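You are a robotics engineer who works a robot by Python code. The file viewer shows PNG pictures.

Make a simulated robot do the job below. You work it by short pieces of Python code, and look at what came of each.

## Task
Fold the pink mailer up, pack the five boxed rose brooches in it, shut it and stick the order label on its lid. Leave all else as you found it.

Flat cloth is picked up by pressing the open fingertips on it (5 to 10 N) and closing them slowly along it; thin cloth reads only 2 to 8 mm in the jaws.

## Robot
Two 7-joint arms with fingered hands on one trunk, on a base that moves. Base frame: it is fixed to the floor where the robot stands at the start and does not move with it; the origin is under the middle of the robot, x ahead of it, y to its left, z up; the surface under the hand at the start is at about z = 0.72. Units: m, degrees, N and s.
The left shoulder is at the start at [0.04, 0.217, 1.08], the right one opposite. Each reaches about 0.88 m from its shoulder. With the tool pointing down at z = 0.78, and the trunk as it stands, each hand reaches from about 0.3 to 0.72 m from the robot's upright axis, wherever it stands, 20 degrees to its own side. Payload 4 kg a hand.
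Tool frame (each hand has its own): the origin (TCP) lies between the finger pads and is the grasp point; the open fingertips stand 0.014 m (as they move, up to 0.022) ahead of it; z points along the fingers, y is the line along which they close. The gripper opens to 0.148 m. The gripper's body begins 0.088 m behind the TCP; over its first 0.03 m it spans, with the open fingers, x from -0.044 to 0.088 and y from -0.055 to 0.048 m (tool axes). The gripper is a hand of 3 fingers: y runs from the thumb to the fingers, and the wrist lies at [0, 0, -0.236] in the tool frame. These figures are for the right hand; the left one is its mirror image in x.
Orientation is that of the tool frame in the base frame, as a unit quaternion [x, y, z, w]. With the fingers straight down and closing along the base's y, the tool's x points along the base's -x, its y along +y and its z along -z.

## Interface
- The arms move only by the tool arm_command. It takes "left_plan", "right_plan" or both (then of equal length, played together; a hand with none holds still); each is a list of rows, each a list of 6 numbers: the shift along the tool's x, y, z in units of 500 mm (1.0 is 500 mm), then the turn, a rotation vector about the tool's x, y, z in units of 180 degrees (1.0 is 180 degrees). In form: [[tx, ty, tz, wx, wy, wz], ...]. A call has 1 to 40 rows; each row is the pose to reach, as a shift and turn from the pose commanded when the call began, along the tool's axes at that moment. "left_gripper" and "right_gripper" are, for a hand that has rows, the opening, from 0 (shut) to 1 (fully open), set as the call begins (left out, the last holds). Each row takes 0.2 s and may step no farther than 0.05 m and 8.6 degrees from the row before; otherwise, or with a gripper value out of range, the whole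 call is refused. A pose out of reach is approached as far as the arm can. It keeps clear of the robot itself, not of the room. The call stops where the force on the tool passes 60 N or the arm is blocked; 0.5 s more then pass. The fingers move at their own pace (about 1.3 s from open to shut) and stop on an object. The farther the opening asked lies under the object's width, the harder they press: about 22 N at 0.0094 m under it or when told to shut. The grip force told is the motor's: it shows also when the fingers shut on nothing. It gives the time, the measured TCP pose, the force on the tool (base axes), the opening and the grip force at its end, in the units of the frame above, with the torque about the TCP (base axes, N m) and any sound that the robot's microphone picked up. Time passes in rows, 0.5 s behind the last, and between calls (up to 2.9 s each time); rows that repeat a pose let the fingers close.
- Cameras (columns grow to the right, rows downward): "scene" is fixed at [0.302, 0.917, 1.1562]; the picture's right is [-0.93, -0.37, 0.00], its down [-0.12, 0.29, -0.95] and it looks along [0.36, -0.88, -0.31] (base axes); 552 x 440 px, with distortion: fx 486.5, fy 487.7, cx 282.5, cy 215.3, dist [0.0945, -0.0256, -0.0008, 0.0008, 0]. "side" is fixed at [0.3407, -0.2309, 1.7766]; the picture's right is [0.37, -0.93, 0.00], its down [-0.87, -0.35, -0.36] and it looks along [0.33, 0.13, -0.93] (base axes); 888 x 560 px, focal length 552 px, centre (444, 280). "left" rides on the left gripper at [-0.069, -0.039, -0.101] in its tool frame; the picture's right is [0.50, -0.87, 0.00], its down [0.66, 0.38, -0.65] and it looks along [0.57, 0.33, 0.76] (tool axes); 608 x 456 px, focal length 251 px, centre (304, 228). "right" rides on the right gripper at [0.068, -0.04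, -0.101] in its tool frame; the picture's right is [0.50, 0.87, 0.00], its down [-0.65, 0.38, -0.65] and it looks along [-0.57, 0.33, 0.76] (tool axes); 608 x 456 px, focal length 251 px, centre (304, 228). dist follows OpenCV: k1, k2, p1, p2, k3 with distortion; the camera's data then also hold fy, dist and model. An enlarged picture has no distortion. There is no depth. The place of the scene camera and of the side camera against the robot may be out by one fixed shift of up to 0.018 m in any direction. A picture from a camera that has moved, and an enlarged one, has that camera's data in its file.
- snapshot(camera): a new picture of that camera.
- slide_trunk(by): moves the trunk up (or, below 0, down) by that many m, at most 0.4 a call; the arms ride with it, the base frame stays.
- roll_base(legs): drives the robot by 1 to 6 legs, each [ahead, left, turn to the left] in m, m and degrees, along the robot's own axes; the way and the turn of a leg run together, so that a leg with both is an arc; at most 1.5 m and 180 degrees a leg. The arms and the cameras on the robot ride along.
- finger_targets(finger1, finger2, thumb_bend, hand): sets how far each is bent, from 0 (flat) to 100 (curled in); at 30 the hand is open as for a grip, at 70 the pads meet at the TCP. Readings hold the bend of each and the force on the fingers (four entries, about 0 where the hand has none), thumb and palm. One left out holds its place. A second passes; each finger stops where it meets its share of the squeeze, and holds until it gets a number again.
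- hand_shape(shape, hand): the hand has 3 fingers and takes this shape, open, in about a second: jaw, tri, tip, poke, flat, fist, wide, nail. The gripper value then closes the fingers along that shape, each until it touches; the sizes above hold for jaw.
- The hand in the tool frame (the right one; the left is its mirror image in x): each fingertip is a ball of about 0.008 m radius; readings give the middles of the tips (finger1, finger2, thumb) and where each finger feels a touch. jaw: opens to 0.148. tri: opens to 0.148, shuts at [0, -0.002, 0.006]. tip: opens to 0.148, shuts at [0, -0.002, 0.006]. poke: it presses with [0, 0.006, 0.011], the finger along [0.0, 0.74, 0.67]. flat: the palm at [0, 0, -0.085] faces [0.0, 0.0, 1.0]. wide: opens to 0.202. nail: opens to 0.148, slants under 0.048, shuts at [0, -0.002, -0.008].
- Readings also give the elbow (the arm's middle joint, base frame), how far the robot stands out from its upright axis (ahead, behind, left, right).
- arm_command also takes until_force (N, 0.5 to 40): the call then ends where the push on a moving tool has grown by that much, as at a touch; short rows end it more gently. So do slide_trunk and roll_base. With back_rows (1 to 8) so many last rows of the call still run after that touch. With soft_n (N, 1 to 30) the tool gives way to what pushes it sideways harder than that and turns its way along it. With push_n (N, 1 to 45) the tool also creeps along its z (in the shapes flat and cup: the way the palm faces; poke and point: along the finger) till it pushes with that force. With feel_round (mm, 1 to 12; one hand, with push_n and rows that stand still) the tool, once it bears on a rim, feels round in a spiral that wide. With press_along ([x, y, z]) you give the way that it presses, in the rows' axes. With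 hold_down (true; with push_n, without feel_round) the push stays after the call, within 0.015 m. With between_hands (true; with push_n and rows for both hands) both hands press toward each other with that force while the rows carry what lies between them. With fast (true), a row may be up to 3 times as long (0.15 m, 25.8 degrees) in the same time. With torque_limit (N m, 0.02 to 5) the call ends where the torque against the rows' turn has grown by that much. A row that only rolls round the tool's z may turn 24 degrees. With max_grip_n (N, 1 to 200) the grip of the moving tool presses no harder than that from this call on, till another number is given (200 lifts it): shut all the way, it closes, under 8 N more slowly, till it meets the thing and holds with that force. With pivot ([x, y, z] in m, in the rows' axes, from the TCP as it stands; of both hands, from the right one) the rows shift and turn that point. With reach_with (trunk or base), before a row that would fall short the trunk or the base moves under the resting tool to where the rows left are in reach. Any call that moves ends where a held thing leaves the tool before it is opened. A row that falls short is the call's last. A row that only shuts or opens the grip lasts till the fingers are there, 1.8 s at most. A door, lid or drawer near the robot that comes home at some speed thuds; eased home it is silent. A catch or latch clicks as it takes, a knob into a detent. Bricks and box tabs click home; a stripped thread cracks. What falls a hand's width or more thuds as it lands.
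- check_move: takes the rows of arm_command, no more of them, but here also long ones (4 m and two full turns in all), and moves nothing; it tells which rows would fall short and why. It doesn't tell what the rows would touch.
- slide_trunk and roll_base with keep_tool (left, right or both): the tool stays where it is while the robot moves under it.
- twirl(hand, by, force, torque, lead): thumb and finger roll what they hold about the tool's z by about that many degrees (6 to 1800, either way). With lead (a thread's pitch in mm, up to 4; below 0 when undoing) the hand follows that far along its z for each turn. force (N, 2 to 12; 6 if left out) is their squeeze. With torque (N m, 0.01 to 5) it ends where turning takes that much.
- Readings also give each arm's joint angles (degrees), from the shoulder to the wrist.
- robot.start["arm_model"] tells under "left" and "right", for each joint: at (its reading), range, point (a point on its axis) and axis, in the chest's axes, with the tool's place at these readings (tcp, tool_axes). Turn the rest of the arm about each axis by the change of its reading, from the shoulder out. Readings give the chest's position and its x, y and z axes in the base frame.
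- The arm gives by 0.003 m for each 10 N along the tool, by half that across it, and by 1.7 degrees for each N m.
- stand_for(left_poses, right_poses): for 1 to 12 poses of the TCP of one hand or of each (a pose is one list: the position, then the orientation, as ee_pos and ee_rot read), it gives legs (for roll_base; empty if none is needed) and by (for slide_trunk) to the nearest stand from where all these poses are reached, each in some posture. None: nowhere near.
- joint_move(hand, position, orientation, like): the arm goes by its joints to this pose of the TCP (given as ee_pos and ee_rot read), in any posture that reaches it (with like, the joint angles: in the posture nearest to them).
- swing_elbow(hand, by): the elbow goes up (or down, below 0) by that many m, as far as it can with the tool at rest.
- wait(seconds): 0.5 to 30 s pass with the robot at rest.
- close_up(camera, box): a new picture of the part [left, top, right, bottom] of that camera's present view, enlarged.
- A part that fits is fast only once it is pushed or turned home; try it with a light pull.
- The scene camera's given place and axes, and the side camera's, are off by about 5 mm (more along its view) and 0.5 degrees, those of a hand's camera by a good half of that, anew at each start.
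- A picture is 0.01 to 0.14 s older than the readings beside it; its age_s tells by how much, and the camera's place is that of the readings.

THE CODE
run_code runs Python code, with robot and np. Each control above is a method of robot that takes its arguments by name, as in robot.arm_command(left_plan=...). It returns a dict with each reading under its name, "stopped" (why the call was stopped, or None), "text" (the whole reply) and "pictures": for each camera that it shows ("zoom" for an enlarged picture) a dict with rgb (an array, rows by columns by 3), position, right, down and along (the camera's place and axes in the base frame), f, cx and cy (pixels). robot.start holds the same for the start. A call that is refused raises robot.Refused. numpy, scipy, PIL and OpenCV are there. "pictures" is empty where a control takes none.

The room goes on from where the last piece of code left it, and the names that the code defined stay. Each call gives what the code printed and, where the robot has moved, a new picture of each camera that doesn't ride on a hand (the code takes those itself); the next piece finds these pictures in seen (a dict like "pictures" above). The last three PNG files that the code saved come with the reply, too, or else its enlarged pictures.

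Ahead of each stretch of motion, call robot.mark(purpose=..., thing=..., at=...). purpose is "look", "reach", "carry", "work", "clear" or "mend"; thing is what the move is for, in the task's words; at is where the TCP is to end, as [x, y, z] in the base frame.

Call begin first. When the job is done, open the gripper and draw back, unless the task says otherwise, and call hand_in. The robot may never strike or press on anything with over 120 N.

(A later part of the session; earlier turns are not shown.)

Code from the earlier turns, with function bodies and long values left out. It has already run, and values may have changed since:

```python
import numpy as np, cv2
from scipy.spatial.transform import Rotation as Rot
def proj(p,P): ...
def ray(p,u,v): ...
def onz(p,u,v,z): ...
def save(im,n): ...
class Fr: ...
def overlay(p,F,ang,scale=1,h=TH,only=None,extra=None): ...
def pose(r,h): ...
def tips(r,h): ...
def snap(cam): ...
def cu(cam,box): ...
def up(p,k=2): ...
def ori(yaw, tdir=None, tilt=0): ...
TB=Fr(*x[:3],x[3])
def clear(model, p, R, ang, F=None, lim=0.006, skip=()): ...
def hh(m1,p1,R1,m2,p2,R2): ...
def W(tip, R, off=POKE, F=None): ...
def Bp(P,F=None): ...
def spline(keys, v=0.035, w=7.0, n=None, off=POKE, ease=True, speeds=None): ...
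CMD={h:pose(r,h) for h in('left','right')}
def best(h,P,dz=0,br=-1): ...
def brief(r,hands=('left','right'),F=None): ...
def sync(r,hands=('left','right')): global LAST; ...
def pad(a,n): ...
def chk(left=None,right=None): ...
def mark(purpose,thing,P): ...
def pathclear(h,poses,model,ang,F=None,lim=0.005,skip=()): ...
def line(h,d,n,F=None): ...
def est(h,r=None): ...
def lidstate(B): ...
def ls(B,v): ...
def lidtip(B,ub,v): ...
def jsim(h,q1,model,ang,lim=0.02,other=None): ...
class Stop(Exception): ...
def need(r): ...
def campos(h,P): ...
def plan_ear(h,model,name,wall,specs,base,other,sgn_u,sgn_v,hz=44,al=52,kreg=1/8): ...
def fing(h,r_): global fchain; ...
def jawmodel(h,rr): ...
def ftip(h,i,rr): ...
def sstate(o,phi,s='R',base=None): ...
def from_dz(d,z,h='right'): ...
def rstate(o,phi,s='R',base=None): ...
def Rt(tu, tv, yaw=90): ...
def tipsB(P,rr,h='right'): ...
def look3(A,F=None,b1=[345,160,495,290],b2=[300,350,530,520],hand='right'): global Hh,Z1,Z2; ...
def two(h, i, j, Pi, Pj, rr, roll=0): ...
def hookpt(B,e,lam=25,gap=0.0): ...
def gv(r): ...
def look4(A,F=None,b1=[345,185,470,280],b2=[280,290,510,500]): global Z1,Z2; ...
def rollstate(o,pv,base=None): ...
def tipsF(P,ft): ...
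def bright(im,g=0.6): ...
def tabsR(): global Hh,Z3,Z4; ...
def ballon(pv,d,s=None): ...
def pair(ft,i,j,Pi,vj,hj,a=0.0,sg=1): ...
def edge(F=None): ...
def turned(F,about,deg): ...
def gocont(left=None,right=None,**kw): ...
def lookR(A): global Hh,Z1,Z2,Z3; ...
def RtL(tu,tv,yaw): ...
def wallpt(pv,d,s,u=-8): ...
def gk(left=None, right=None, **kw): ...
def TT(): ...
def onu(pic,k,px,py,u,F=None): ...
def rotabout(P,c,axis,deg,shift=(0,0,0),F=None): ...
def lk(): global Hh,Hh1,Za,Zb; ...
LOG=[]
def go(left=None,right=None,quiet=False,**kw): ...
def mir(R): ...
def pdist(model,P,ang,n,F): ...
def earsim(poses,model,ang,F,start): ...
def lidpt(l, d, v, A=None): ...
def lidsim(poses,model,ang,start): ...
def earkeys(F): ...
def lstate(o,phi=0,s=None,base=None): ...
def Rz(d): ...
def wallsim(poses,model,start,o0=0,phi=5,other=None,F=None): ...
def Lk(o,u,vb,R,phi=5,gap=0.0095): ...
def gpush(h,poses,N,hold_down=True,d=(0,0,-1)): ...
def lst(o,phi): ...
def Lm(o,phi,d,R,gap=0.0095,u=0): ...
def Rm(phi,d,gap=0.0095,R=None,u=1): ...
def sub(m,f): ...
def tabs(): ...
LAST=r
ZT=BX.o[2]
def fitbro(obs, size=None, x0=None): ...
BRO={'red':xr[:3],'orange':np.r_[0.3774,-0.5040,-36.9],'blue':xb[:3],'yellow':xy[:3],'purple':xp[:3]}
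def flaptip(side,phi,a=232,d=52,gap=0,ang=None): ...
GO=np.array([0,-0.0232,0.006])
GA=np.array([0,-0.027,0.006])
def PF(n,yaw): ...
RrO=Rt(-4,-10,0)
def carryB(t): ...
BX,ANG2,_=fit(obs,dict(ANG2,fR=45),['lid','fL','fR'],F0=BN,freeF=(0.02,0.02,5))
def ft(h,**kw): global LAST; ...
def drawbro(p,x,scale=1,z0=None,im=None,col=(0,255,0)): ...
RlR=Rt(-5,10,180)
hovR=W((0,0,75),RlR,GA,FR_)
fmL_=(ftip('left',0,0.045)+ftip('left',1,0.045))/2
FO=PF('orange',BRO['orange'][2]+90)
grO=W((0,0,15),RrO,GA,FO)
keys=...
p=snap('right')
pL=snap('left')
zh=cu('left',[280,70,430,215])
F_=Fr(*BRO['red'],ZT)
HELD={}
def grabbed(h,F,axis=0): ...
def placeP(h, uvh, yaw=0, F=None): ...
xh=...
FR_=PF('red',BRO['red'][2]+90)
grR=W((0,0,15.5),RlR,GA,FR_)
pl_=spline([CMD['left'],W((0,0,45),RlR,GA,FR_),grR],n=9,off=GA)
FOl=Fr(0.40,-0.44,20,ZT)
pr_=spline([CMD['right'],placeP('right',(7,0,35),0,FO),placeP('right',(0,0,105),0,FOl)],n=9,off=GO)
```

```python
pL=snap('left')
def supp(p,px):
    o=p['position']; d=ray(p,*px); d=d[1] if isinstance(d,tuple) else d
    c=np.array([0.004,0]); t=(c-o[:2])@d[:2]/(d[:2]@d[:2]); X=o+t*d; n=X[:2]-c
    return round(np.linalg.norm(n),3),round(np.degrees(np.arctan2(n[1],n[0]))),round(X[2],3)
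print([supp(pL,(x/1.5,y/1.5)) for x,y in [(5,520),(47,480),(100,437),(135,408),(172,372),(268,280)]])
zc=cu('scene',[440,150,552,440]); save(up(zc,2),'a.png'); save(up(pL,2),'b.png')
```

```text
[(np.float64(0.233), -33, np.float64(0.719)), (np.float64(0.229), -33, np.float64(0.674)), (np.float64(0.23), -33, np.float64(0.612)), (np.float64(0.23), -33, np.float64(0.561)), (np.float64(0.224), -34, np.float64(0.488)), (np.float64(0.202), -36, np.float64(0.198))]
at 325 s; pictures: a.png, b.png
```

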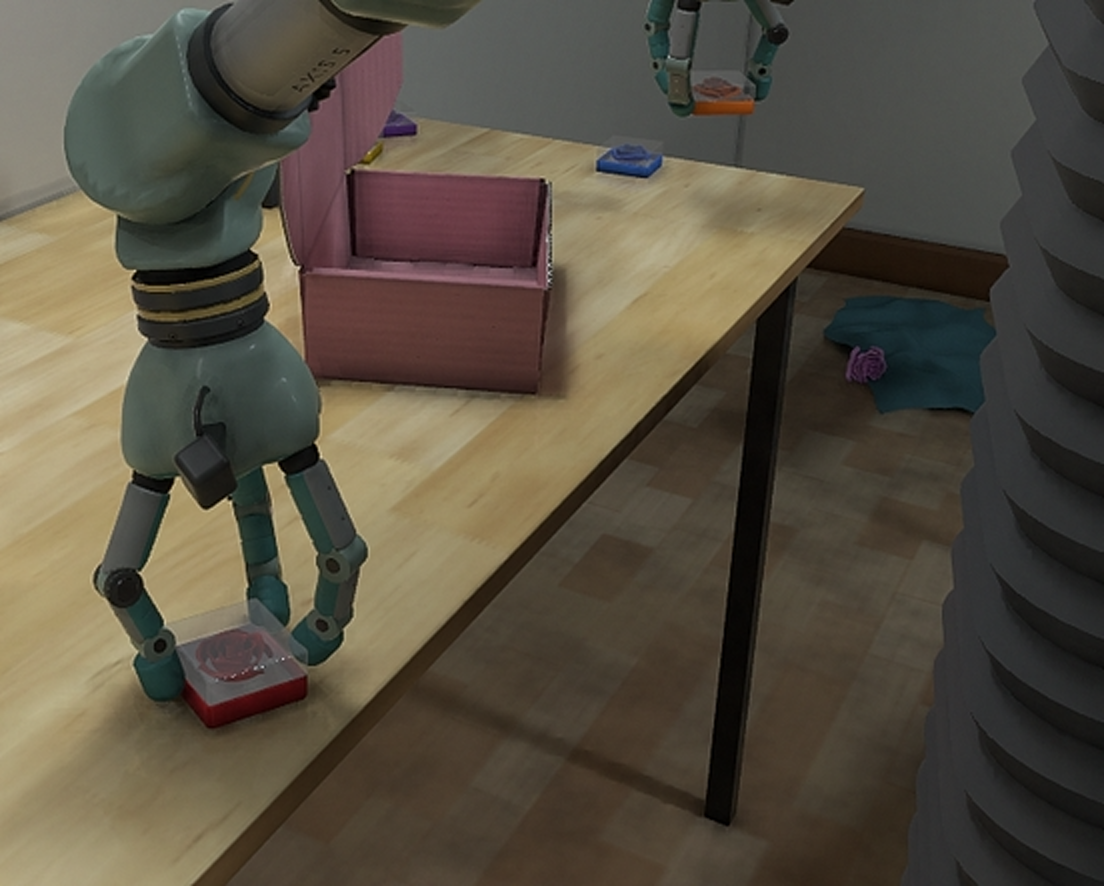

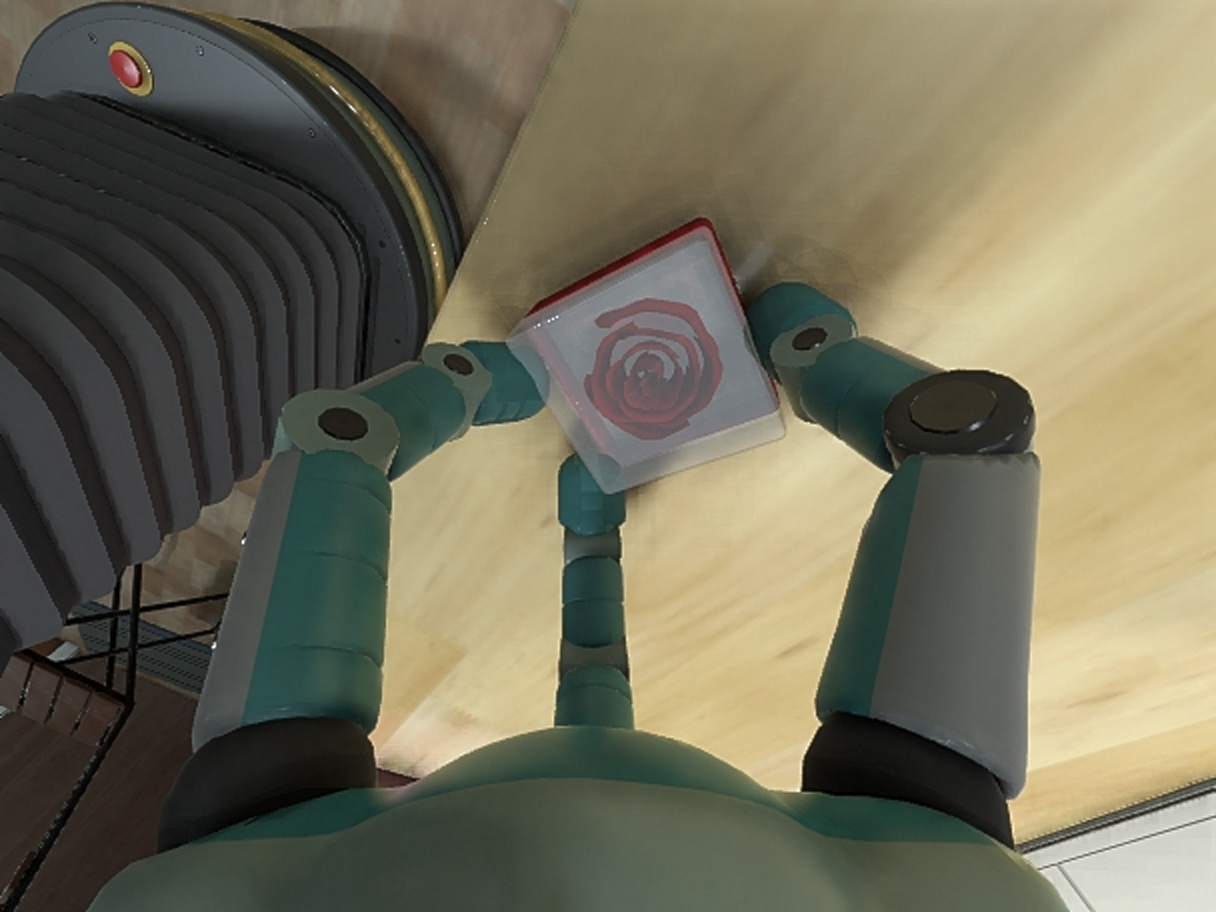

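```python
sync(LAST)
tgt=TB.w(np.array([-0.382,-0.23,0]))[:2]; turn=12.0; d=tgt-np.array([0.004,0]); c,s=np.cos(np.radians(turn/2)),np.sin(np.radians(turn/2))
leg=[float(c*d[0]+s*d[1]),float(-s*d[0]+c*d[1]),turn]; print(tgt,leg)
FLl=Fr(0.47,0.22,8,ZT); FRl=Fr(0.44,-0.27,0,ZT)
pl_=spline([CMD['left'],placeP('left',(-9,0,30),0,FR_),placeP('left',(0,0,105),0,FLl)],off=GO,speeds=[0.012,0.03])
pr_=spline([CMD['right'],placeP('right',(0,0,105),0,FRl)],n=len(pl_),off=GO)
print(len(pl_),chk(pl_,pr_))
mark('carry','red and orange rose brooches',pl_[-1])
r=gk(pl_,pr_)
save(np.concatenate([up(snap('left'),1.5),up(snap('right'),1.5)],1),'a.png')
```

```text
[ 0.07934467 -0.22444421] [0.05147111548011891, -0.23109034766964978, 12.0]
11 every row is in reach
left fingertips at the last pose, as now bent (base frame): [[0.437, 0.231, 0.847], [0.441, 0.196, 0.841], [0.501, 0.222, 0.837]]
right fingertips at the last pose, as now bent (base frame): [[0.473, -0.251, 0.834], [0.473, -0.286, 0.841], [0.409, -0.269, 0.84]]
t 328.1 stopped: None chest z 1.2242
  left thumb [  3.  364.8 117.9] tcp [-44.7 365.2 130.4] F [-0.2 -0.1  0.5] ff [6.2, 6.6, 0.1, 0.0, 12.8, 0.0] q [96, 31, -127, 101, -111, 79, 54] w 0.0507 err 1.8 0.4
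  right thumb [-174.6 -102.5  119.1] tcp [-125.1 -110.2  123.7] F [-0.4 -0.4  0.2] ff [4.8, 6.4, 0.1, 0.0, 11.2, 0.0] q [85, 42, -110, 101, 108, -95, 91] w 0.0506 err 3.7 0.3
  > left joints allow a turn about the tool's z of: [220.0, -150.0]
  > right joints allow a turn about the tool's z of: [90.0, -270.0]
  + left_touch [[-0.0185, 0.0078, 0.0062], [0.0188, 0.0097, 0.0062], [-0.0004, -0.0442, 0.0076]]
  + right_touch [[0.0177, 0.009, 0.0066], [-0.0176, 0.0081, 0.0058], [0.0005, -0.0434, 0.0087]]
at 328 s; pictures: scene, side, a.png
```

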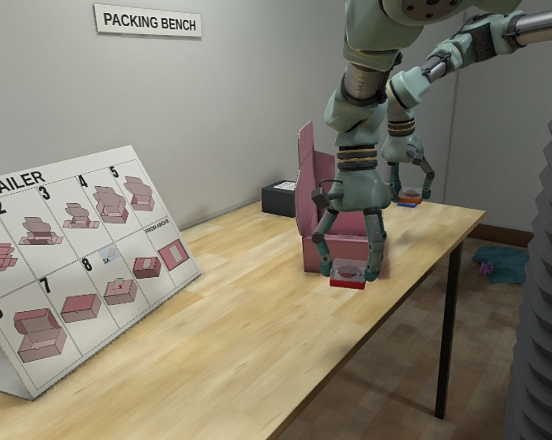

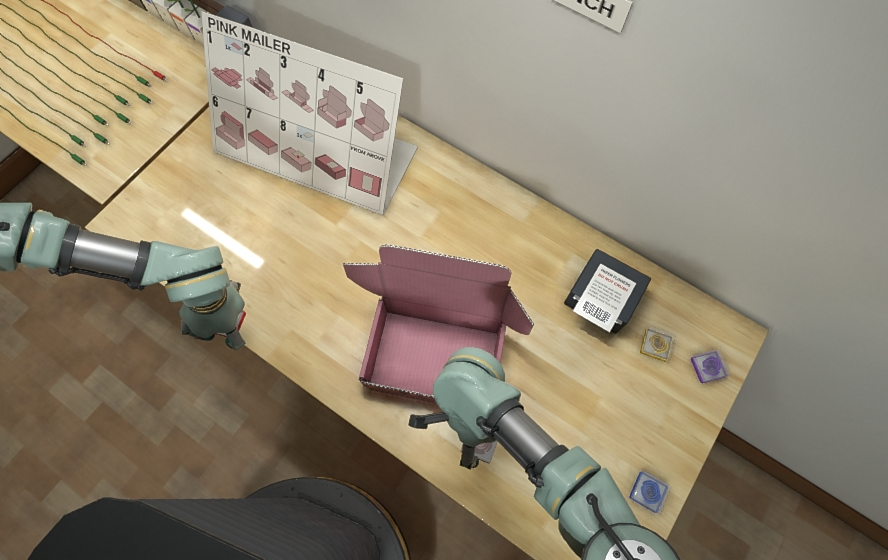

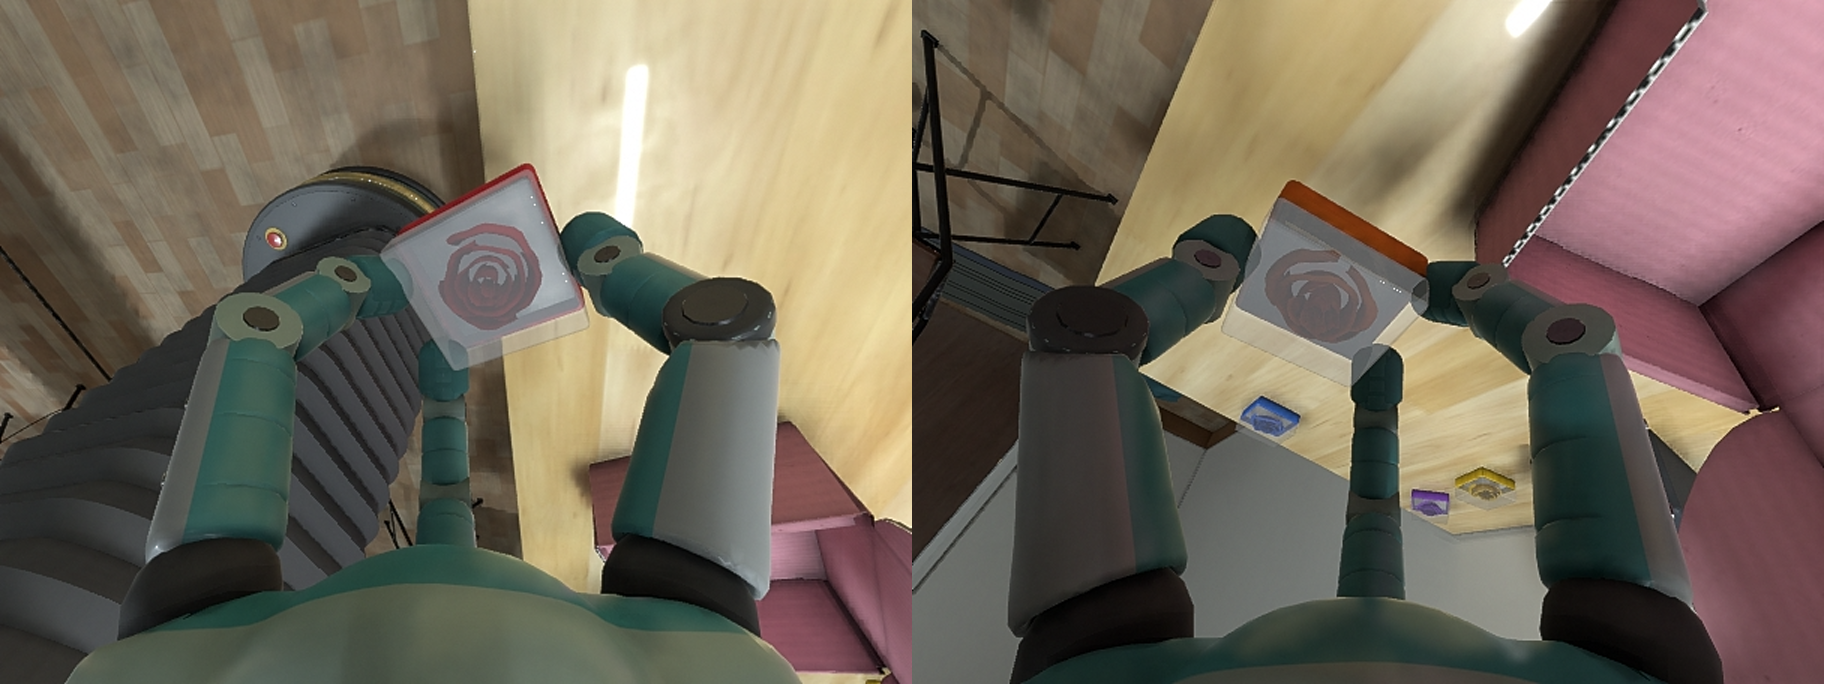

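```python
p=snap('right'); feet=[onz(p,(x-912)/1.5,y/1.5,0) for x,y in [(1114,201),(1077,245),(927,35)]]; print(np.round(feet,2))
if min(np.linalg.norm(f[:2]-tgt) for f in feet)>0.45:
    mark('carry','red and orange rose brooches',np.array([0.56,-0.40,0.84]))
    r=robot.roll_base(legs=[leg]); LOG.append(r['text']); sync(r); brief(r); print(r['robot x, y, heading'] if 'robot x, y, heading' in r else r['text'])
    zT=cu('side',[300,230,560,450]); save(bright(overlay(zT,BX,ANG2,2,only=['F','tuck','fL','fR','sL','sR']),0.7),'a.png')
```

```text
[[-0.1  -1.12  0.  ]
 [-0.22 -1.39  0.  ]
 [-0.52 -0.91  0.  ]]
t 331.4 stopped: stopped in leg 1: the held thing left the tool; the commanded pose is now the measured one chest z 1.224
  left thumb [-18.  236.4 120.2] tcp [-49.3 229.8 129.6] F [ 0.3  0.1 -0.2] ff [0.1, 0.1, 0.0, 0.0, 0.0, 0.1] q [96, 31, -127, 101, -111, 79, 54] w 0.0258 err 0.0 0.0
  right thumb [ -78.2 -253.6  120.4] tcp [ -28.3 -250.8  124.8] F [0.3 0.4 0.2] ff [4.7, 6.6, 0.0, 0.1, 11.3, 0.0] q [85, 42, -110, 102, 108, -95, 91] w 0.0506 err 0.0 0.0
  > stopped in leg 1: the held thing left the tool; the commanded pose is now the measured one
  + right_touch [[0.0186, 0.0088, 0.0072], [-0.0185, 0.0096, 0.0052], [0.0003, -0.0429, 0.0087]]
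[0.0737, -0.2267, 12.2]
at 331 s; pictures: scene, side, a.png
```

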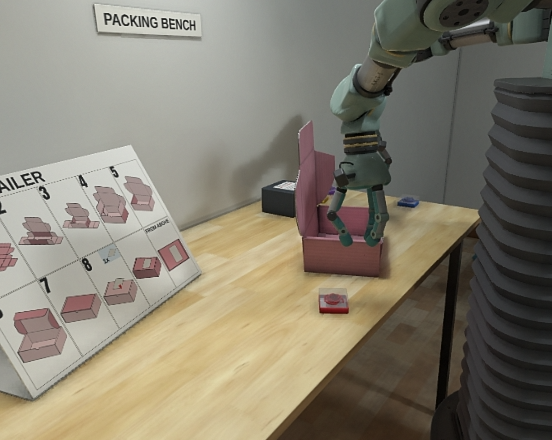

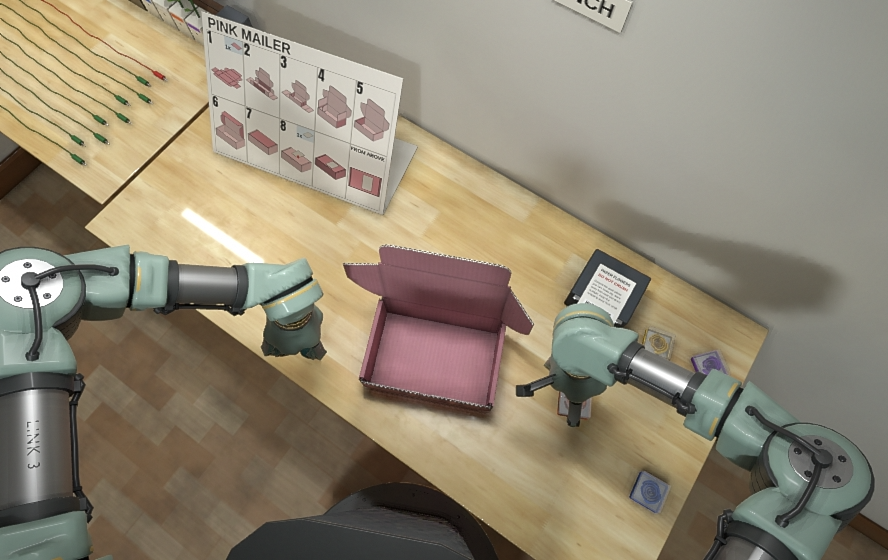

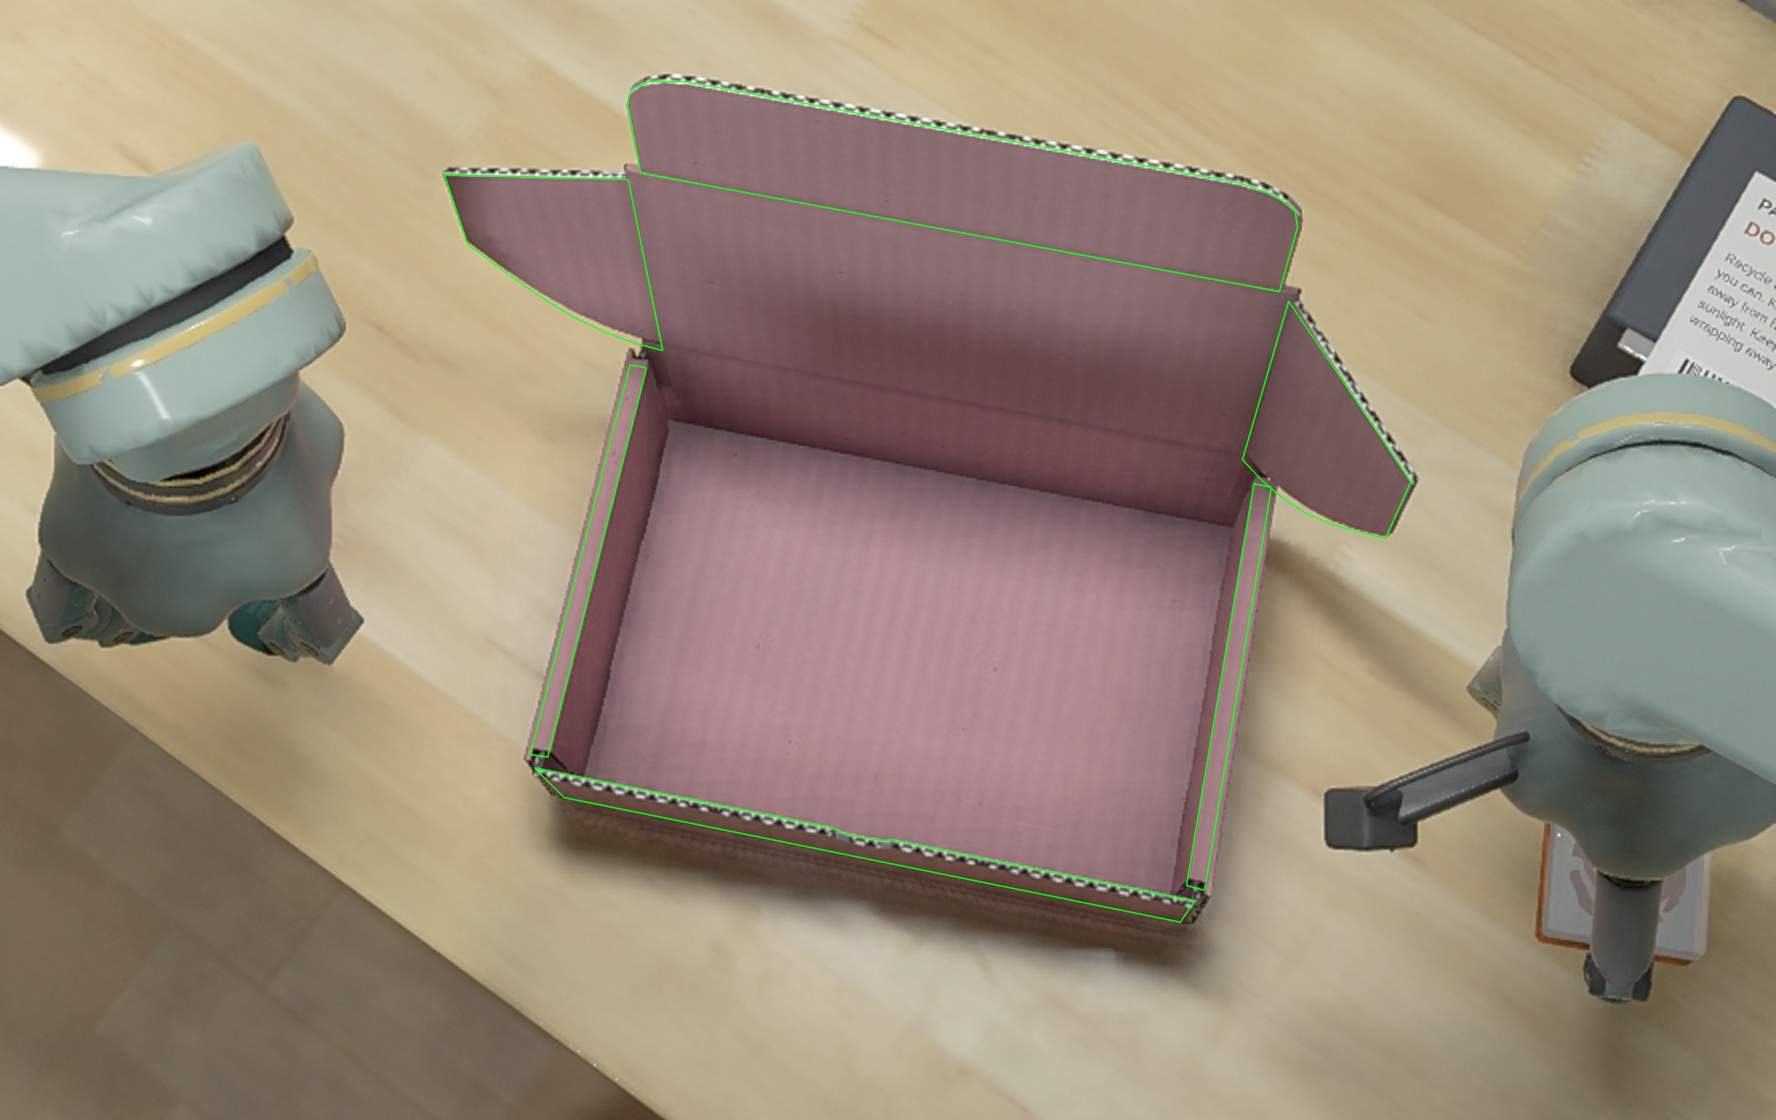

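```python
print(LOG[-1])
zR=cu('scene',[300,272,370,328]); save(up(zR,2),'a.png')
pL=snap('left'); save(up(pL,2),'b.png')
zg=cu('right',[110,80,380,290]); save(up(zg,2),'c.png')
```

```text
t: 331.4
left_ee_pos: [0.4739, 0.0803, 0.8489]
left_ee_rot: [0.816, -0.569, -0.098, -0.013]
left_force: [0.3, 0.2, -0.2]
left_moment: [-0.03, 0.01, 0.0]
left_gripper_width: 0.0258
left_gripper_force: 0.0
left_shape: fingers
left_bend: [67.0, 68.0, 56.0]
left_finger forces: [0.1, 0.1, 0.0, 0.0, 0.0, 0.1]
left_fingertips: [[-0.0147, 0.0055, 0.0038], [0.0149, 0.0049, 0.0041], [0.0002, -0.0327, 0.0066]]
left_joint angles: [95.8, 30.6, -126.8, 101.2, -111.0, 78.9, 53.6]
left_elbow: [0.3565, 0.223, 1.2395]
right_ee_pos: [0.5823, -0.3884, 0.8441]
right_ee_rot: [0.623, 0.776, -0.088, 0.046]
right_force: [0.2, 0.4, 0.2]
right_moment: [0.0, 0.0, -0.01]
right_gripper_width: 0.0506
right_gripper_force: 11.3
right_shape: fingers
right_bend: [62.0, 62.0, 52.0]
right_finger forces: [4.7, 6.6, 0.0, 0.1, 11.3, 0.0]
right_fingertips: [[0.0178, 0.0149, 0.0066], [-0.0172, 0.0139, 0.0053], [0.0001, -0.0495, 0.0085]]
right_touch: [[0.0186, 0.0088, 0.0072], [-0.0185, 0.0096, 0.0052], [0.0003, -0.0429, 0.0087]]
right_joint angles: [84.6, 41.5, -110.1, 101.5, 108.1, -94.6, 91.1]
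right_elbow: [0.4919, -0.5825, 1.1875]
trunk travel left (down, up): [-0.395, 0.11]
robot x, y, heading: [0.0737, -0.2267, 12.2]
stands out: [0.539, 0.276, 0.46, 0.513]
chest position: [0.0813, -0.2253, 1.224]
chest axes: [[0.9774, 0.2112, -0.0048], [-0.2112, 0.9774, 0.0002], [0.0047, 0.0008, 1.0]]
stopped in leg 1: the held thing left the tool; the commanded pose is now the measured one
at 331 s; pictures: a.png, b.png, c.png
```

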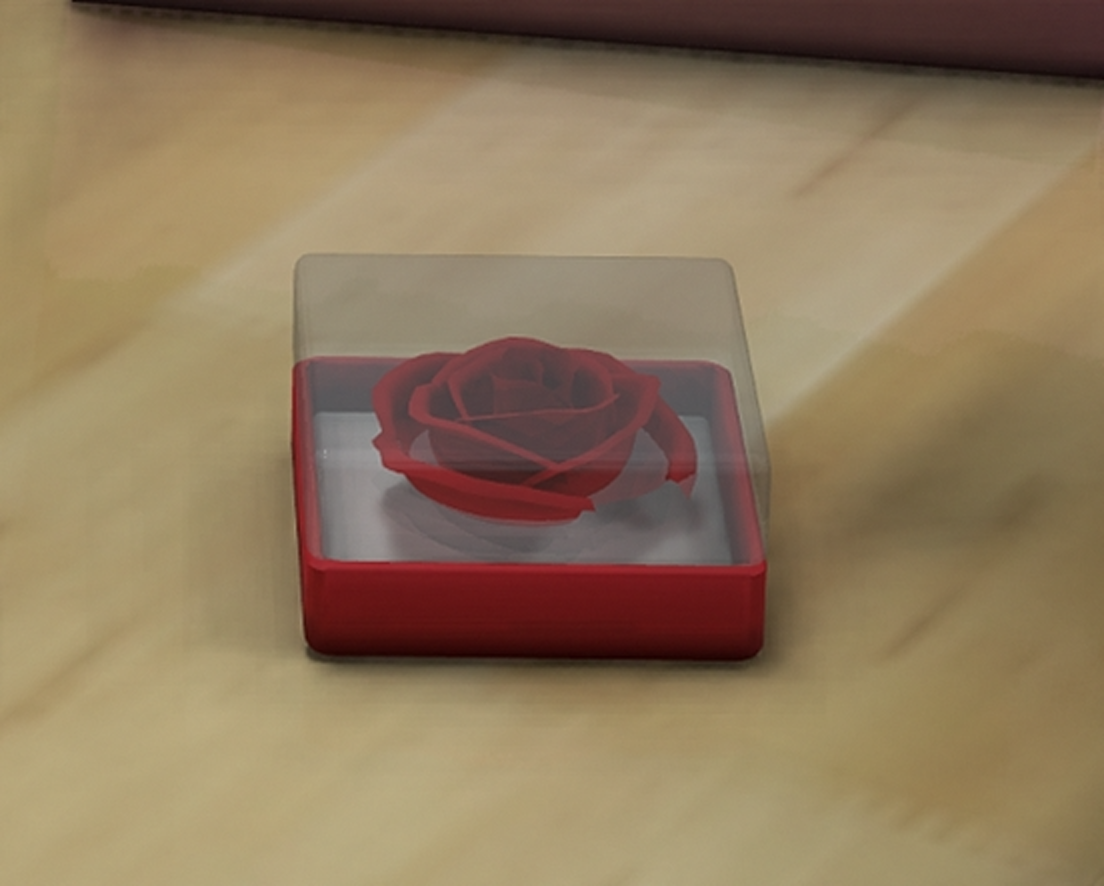

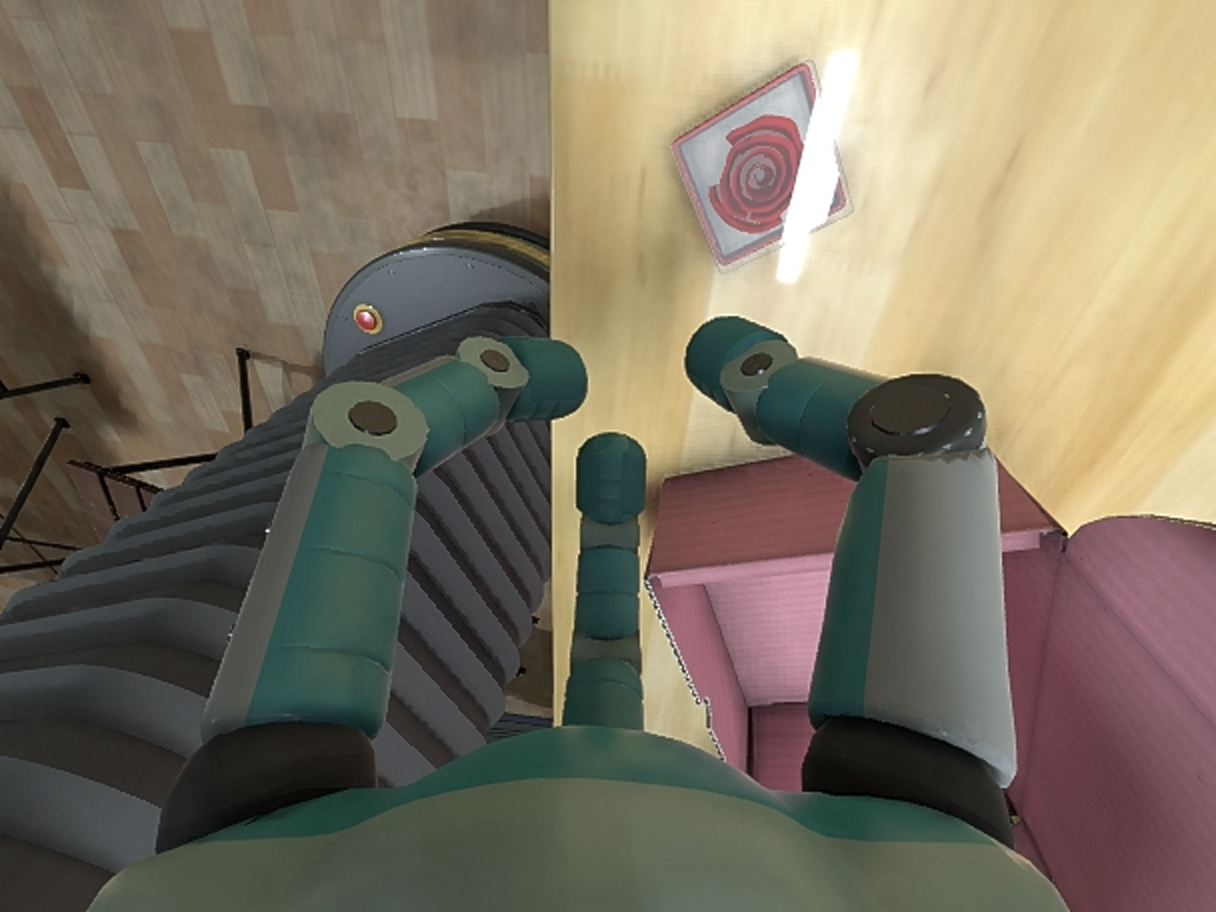

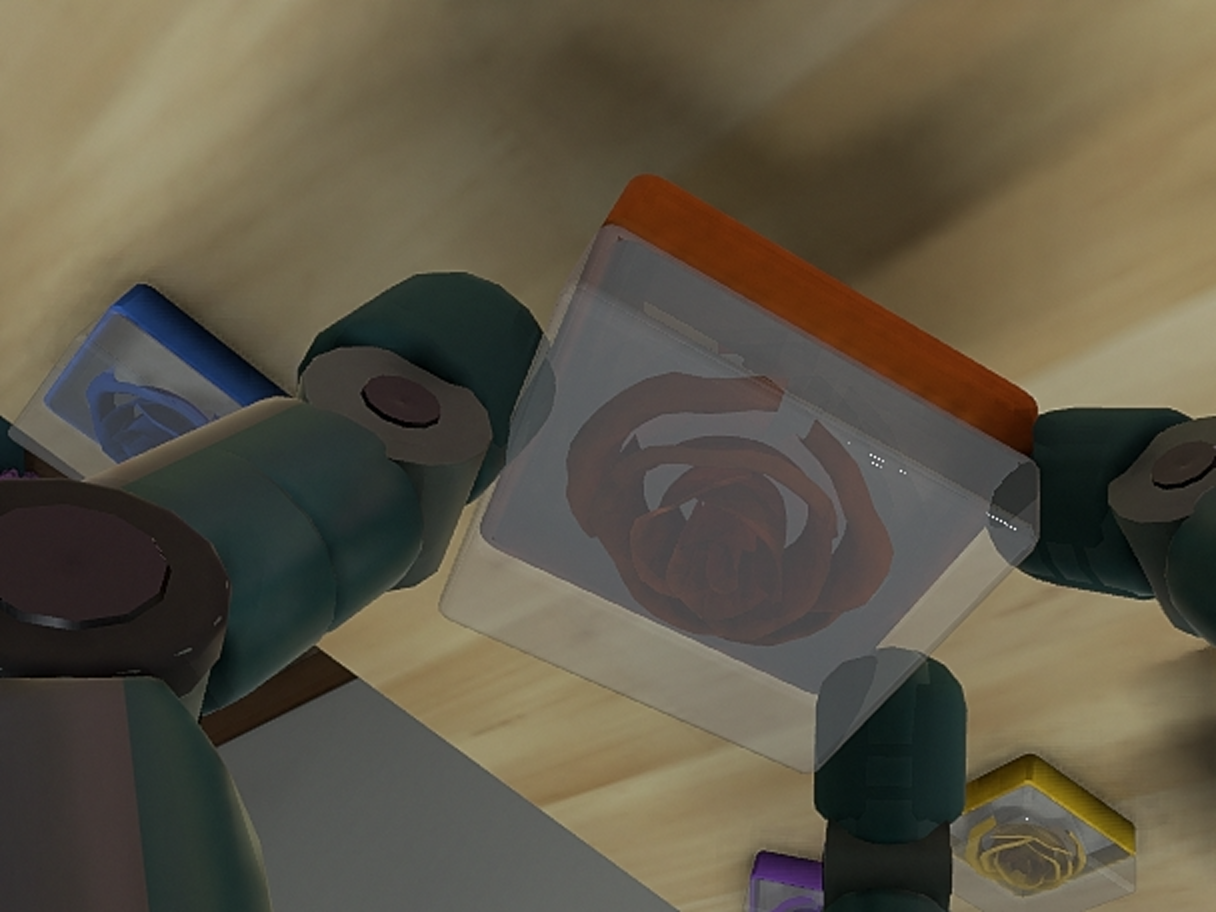

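```python
x1=fitbro([(zR,2,1,-1,1,293,254),(zR,2,-1,-1,1,733,258),(zR,2,-1,1,1,772,465),(zR,2,1,1,0,305,659),(zR,2,-1,1,0,766,661)],size=(0.0508,0.025))
zh=cu('left',[310,15,450,150]); save(drawbro(zh,x1,2),'a.png')
F_=Fr(*x1,ZT); print([(a,b,t,(proj(zh,F_.w(np.array([a*0.0254,b*0.0254,t*0.025])))*2).round().tolist()) for t in (1,) for a,b in((1,1),(1,-1),(-1,-1),(-1,1))])
MG=jawmodel('right',[0.022,0.022,0.05]); MO=jawmodel('right',[0.021,0.021,0.061])
def show(h,P_,m,ang=None,lim=0.009): 
    c=clear(m,*Bp(P_),ang or ANG2,lim=lim); return {k:v for k,v in c.items() if not k.startswith(('table','base','e','o'))}
for uv in [(-22,-60),(-24,-60),(-24,-58)]:
    P_=placeP('right',(*uv,3)); print(uv,show('right',P_,MG),show('right',P_,MO),best('right',P_))
```

```text
[ 0.5212  0.1203 19.6369] res 0.57
[(1, 1, 1, [791.0, 70.0]), (1, -1, 1, [933.0, 597.0]), (-1, -1, 1, [482.0, 815.0]), (-1, 1, 1, [300.0, 374.0])]
(-22, -60) {'F:thmid': 4.8, 'F:thprox': 1.5, 'iR:f2prox': 7.1} {'F:thmid': 1.1, 'F:thdist': 1.8, 'F:thprox': -0.9, 'F:thtip': 1.5, 'iR:f2prox': 7.6} ([66, 11, -98, 70, 101, -99, 96], 34)
(-24, -60) {'F:thmid': 2.8, 'F:thprox': -0.5, 'iR:f2prox': 7.1} {'F:thmid': -0.9, 'F:thdist': -0.2, 'F:thprox': -2.9, 'F:thtip': -0.5, 'iR:f2prox': 7.6} ([66, 11, -98, 71, 101, -99, 97], 34)
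(-24, -58) {'F:thmid': 2.8, 'F:thprox': -0.5} {'F:thmid': -0.9, 'F:thdist': -0.2, 'F:thprox': -2.9, 'F:thtip': -0.5} ([66, 10, -98, 71, 101, -99, 97], 33)
at 331 s; pictures: a.png
```

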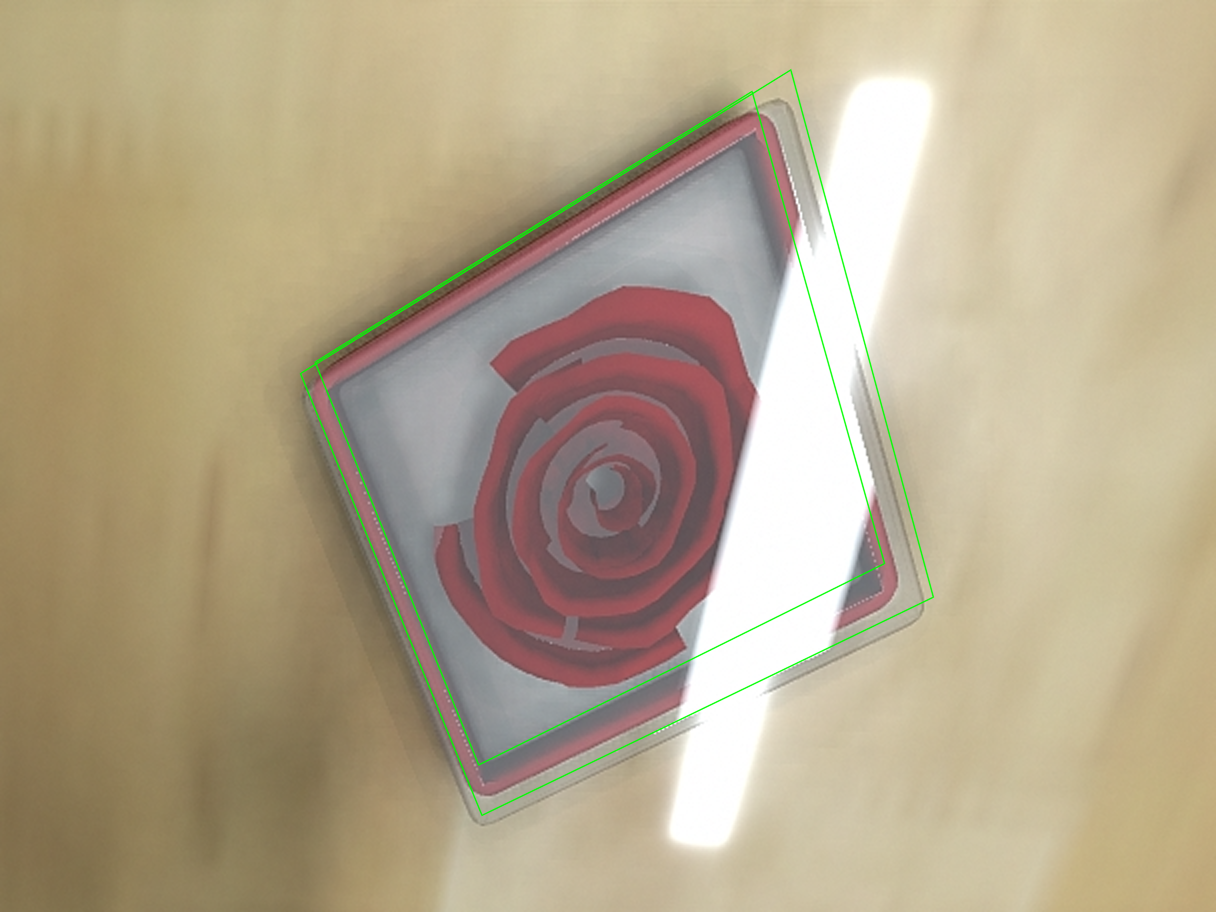

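```python
x2=fitbro([(zh,2,1,1,1,786,92),(zh,2,1,-1,1,928,617),(zh,2,-1,-1,1,478,830),(zh,2,-1,1,1,299,393)],size=(0.0508,0.025))
BRO['red']=0.35*x1+0.65*np.r_[x2[:2],(x2[2]-19.6+45)%90-45+19.6]; print(BRO['red'])
GA2=np.array([0,-0.0285,0.006])   # box centre in the tool before the thumb closes (fingers at bend 65)
RlR=Rt(0,6,180); FR_=PF('red',BRO['red'][2]); hovR=W((0,0,62),RlR,GA2,FR_); grR=W((0,0,13),RlR,GA2,FR_)
k=[CMD['right'],placeP('right',(-30,-140,104)),placeP('right',(-12,-52,92)),placeP('right',(-13,-52,45)),placeP('right',(-18,-58,16)),placeP('right',(-20,-60,7))]
pr_=spline(k,off=GO,speeds=[0.035,0.03,0.02,0.012,0.006]); pl_=spline([CMD['left'],hovR],n=9,off=GA2)
print(len(pr_),chk(pl_,pr_)); print({k_:v for k_,v in pathclear('right',pr_,MG,ANG2,lim=0.008).items() if not k_.startswith(('table','base','e','o'))})
print([(BX.l(P_[0]+P_[1]@HELD['right'][0])*1000).round().tolist() for P_ in pr_])
print(min(hh(jawmodel('left',0.04),*a,MG,*b) for a,b in zip(pad(pl_,len(pr_)),pr_)))
```

```text
[ 0.5208  0.1186 19.5105] res 0.18
[ 0.52094403  0.11916707 19.554728  ]
15 every row is in reach
left fingertips at the last pose, as now bent (base frame): [[0.485, 0.121, 0.785], [0.494, 0.094, 0.782], [0.525, 0.12, 0.782]]
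right fingertips at the last pose, as now bent (base frame): [[0.585, -0.175, 0.736], [0.59, -0.21, 0.743], [0.525, -0.205, 0.741]]
{'F:thprox': (3.8, 14), 'F:thmid': (7.0, 14), 'iR:f2prox': (7.1, 14)}
[[-45.0, -242.0, 104.0], [-42.0, -216.0, 104.0], [-37.0, -182.0, 104.0], [-32.0, -150.0, 104.0], [-25.0, -117.0, 103.0], [-18.0, -80.0, 100.0], [-13.0, -55.0, 95.0], [-12.0, -52.0, 85.0], [-12.0, -52.0, 63.0], [-13.0, -52.0, 43.0], [-15.0, -54.0, 30.0], [-17.0, -57.0, 20.0], [-19.0, -59.0, 12.0], [-20.0, -60.0, 8.0], [-20.0, -60.0, 7.0]]
(116, 'wrist', 'wrist')
at 331 s; pictures: scene, side
```

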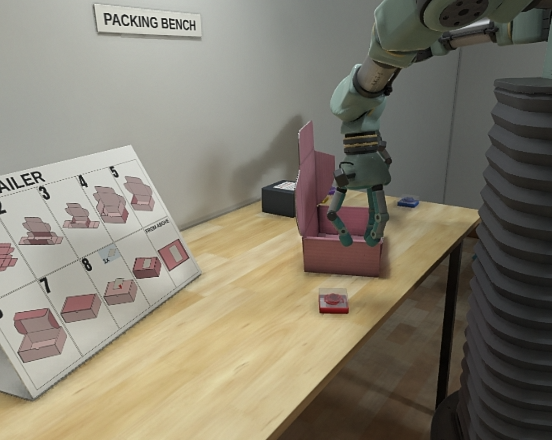

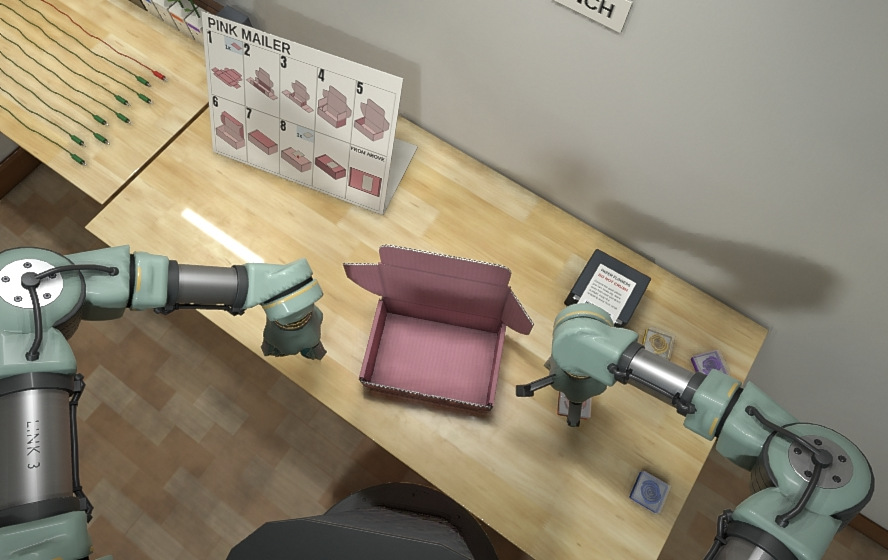

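```python
def heldpos(h,F=None):
    p,R=pose(LAST,h); return ((F or BX).l(p+R@HELD[h][0])*1000).round(1)
def setdown(h,d=7,N=2.5):
    r=go(**{h:line(h,(0,0,-d),4)},until_force=N,quiet=True); print('set down:',r['stopped'],'F',r[h+'_force'],'at',heldpos(h)); return r
mark('carry','orange rose brooch',placeP('right',(-20,-60,3)))
r=gk(pl_,pr_); print(heldpos('right'))
if not r['stopped']: setdown('right')
p=snap('right'); zT=cu('side',[300,230,560,450]); save(up(p,2),'a.png'); save(bright(overlay(zT,BX,ANG2,2,only=['F','tuck','fL','fR','sL','sR']),0.7),'b.png')
```

```text
t 335.4 stopped: None chest z 1.2248
  left thumb [  8.  258.9  63.1] tcp [-24.2 253.4  69.7] F [-0.1 -0.6  0.5] ff [0.1, 0.0, 0.0, 0.0, 0.0, 0.0] q [88, 34, -126, 96, -118, 69, 54] w 0.0258 err 2.0 0.4
  right thumb [-49.6 -61.   21.6] tcp [ -1.2 -59.   27.4] F [ 0.3  0.  -0.3] ff [4.7, 6.5, 0.0, 0.1, 11.1, 0.1] q [73, 10, -110, 73, 106, -89, 95] w 0.0508 err 2.1 0.5
  > left joints allow a turn about the tool's z of: [230.0, -150.0]
  > right joints allow a turn about the tool's z of: [80.0, -270.0]
  + right_touch [[0.0186, 0.009, 0.0071], [-0.0184, 0.0095, 0.0065], [0.0, -0.0433, 0.0094]]
[-19.7 -62.2   6.5]
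  >> stopped in row 4 (right hand): the force on the tool changed by as much as was asked; the commanded pose now lies on the row's line, as far along as the tool got
set down: stopped in row 4 (right hand): the force on the tool changed by as much as was asked; the commanded pose now lies on the row's line, as far along as the tool got F [0.0, 0.0, 0.5] at [-19.  -61.6   3.2]
at 337 s; pictures: scene, side, a.png, b.png
```

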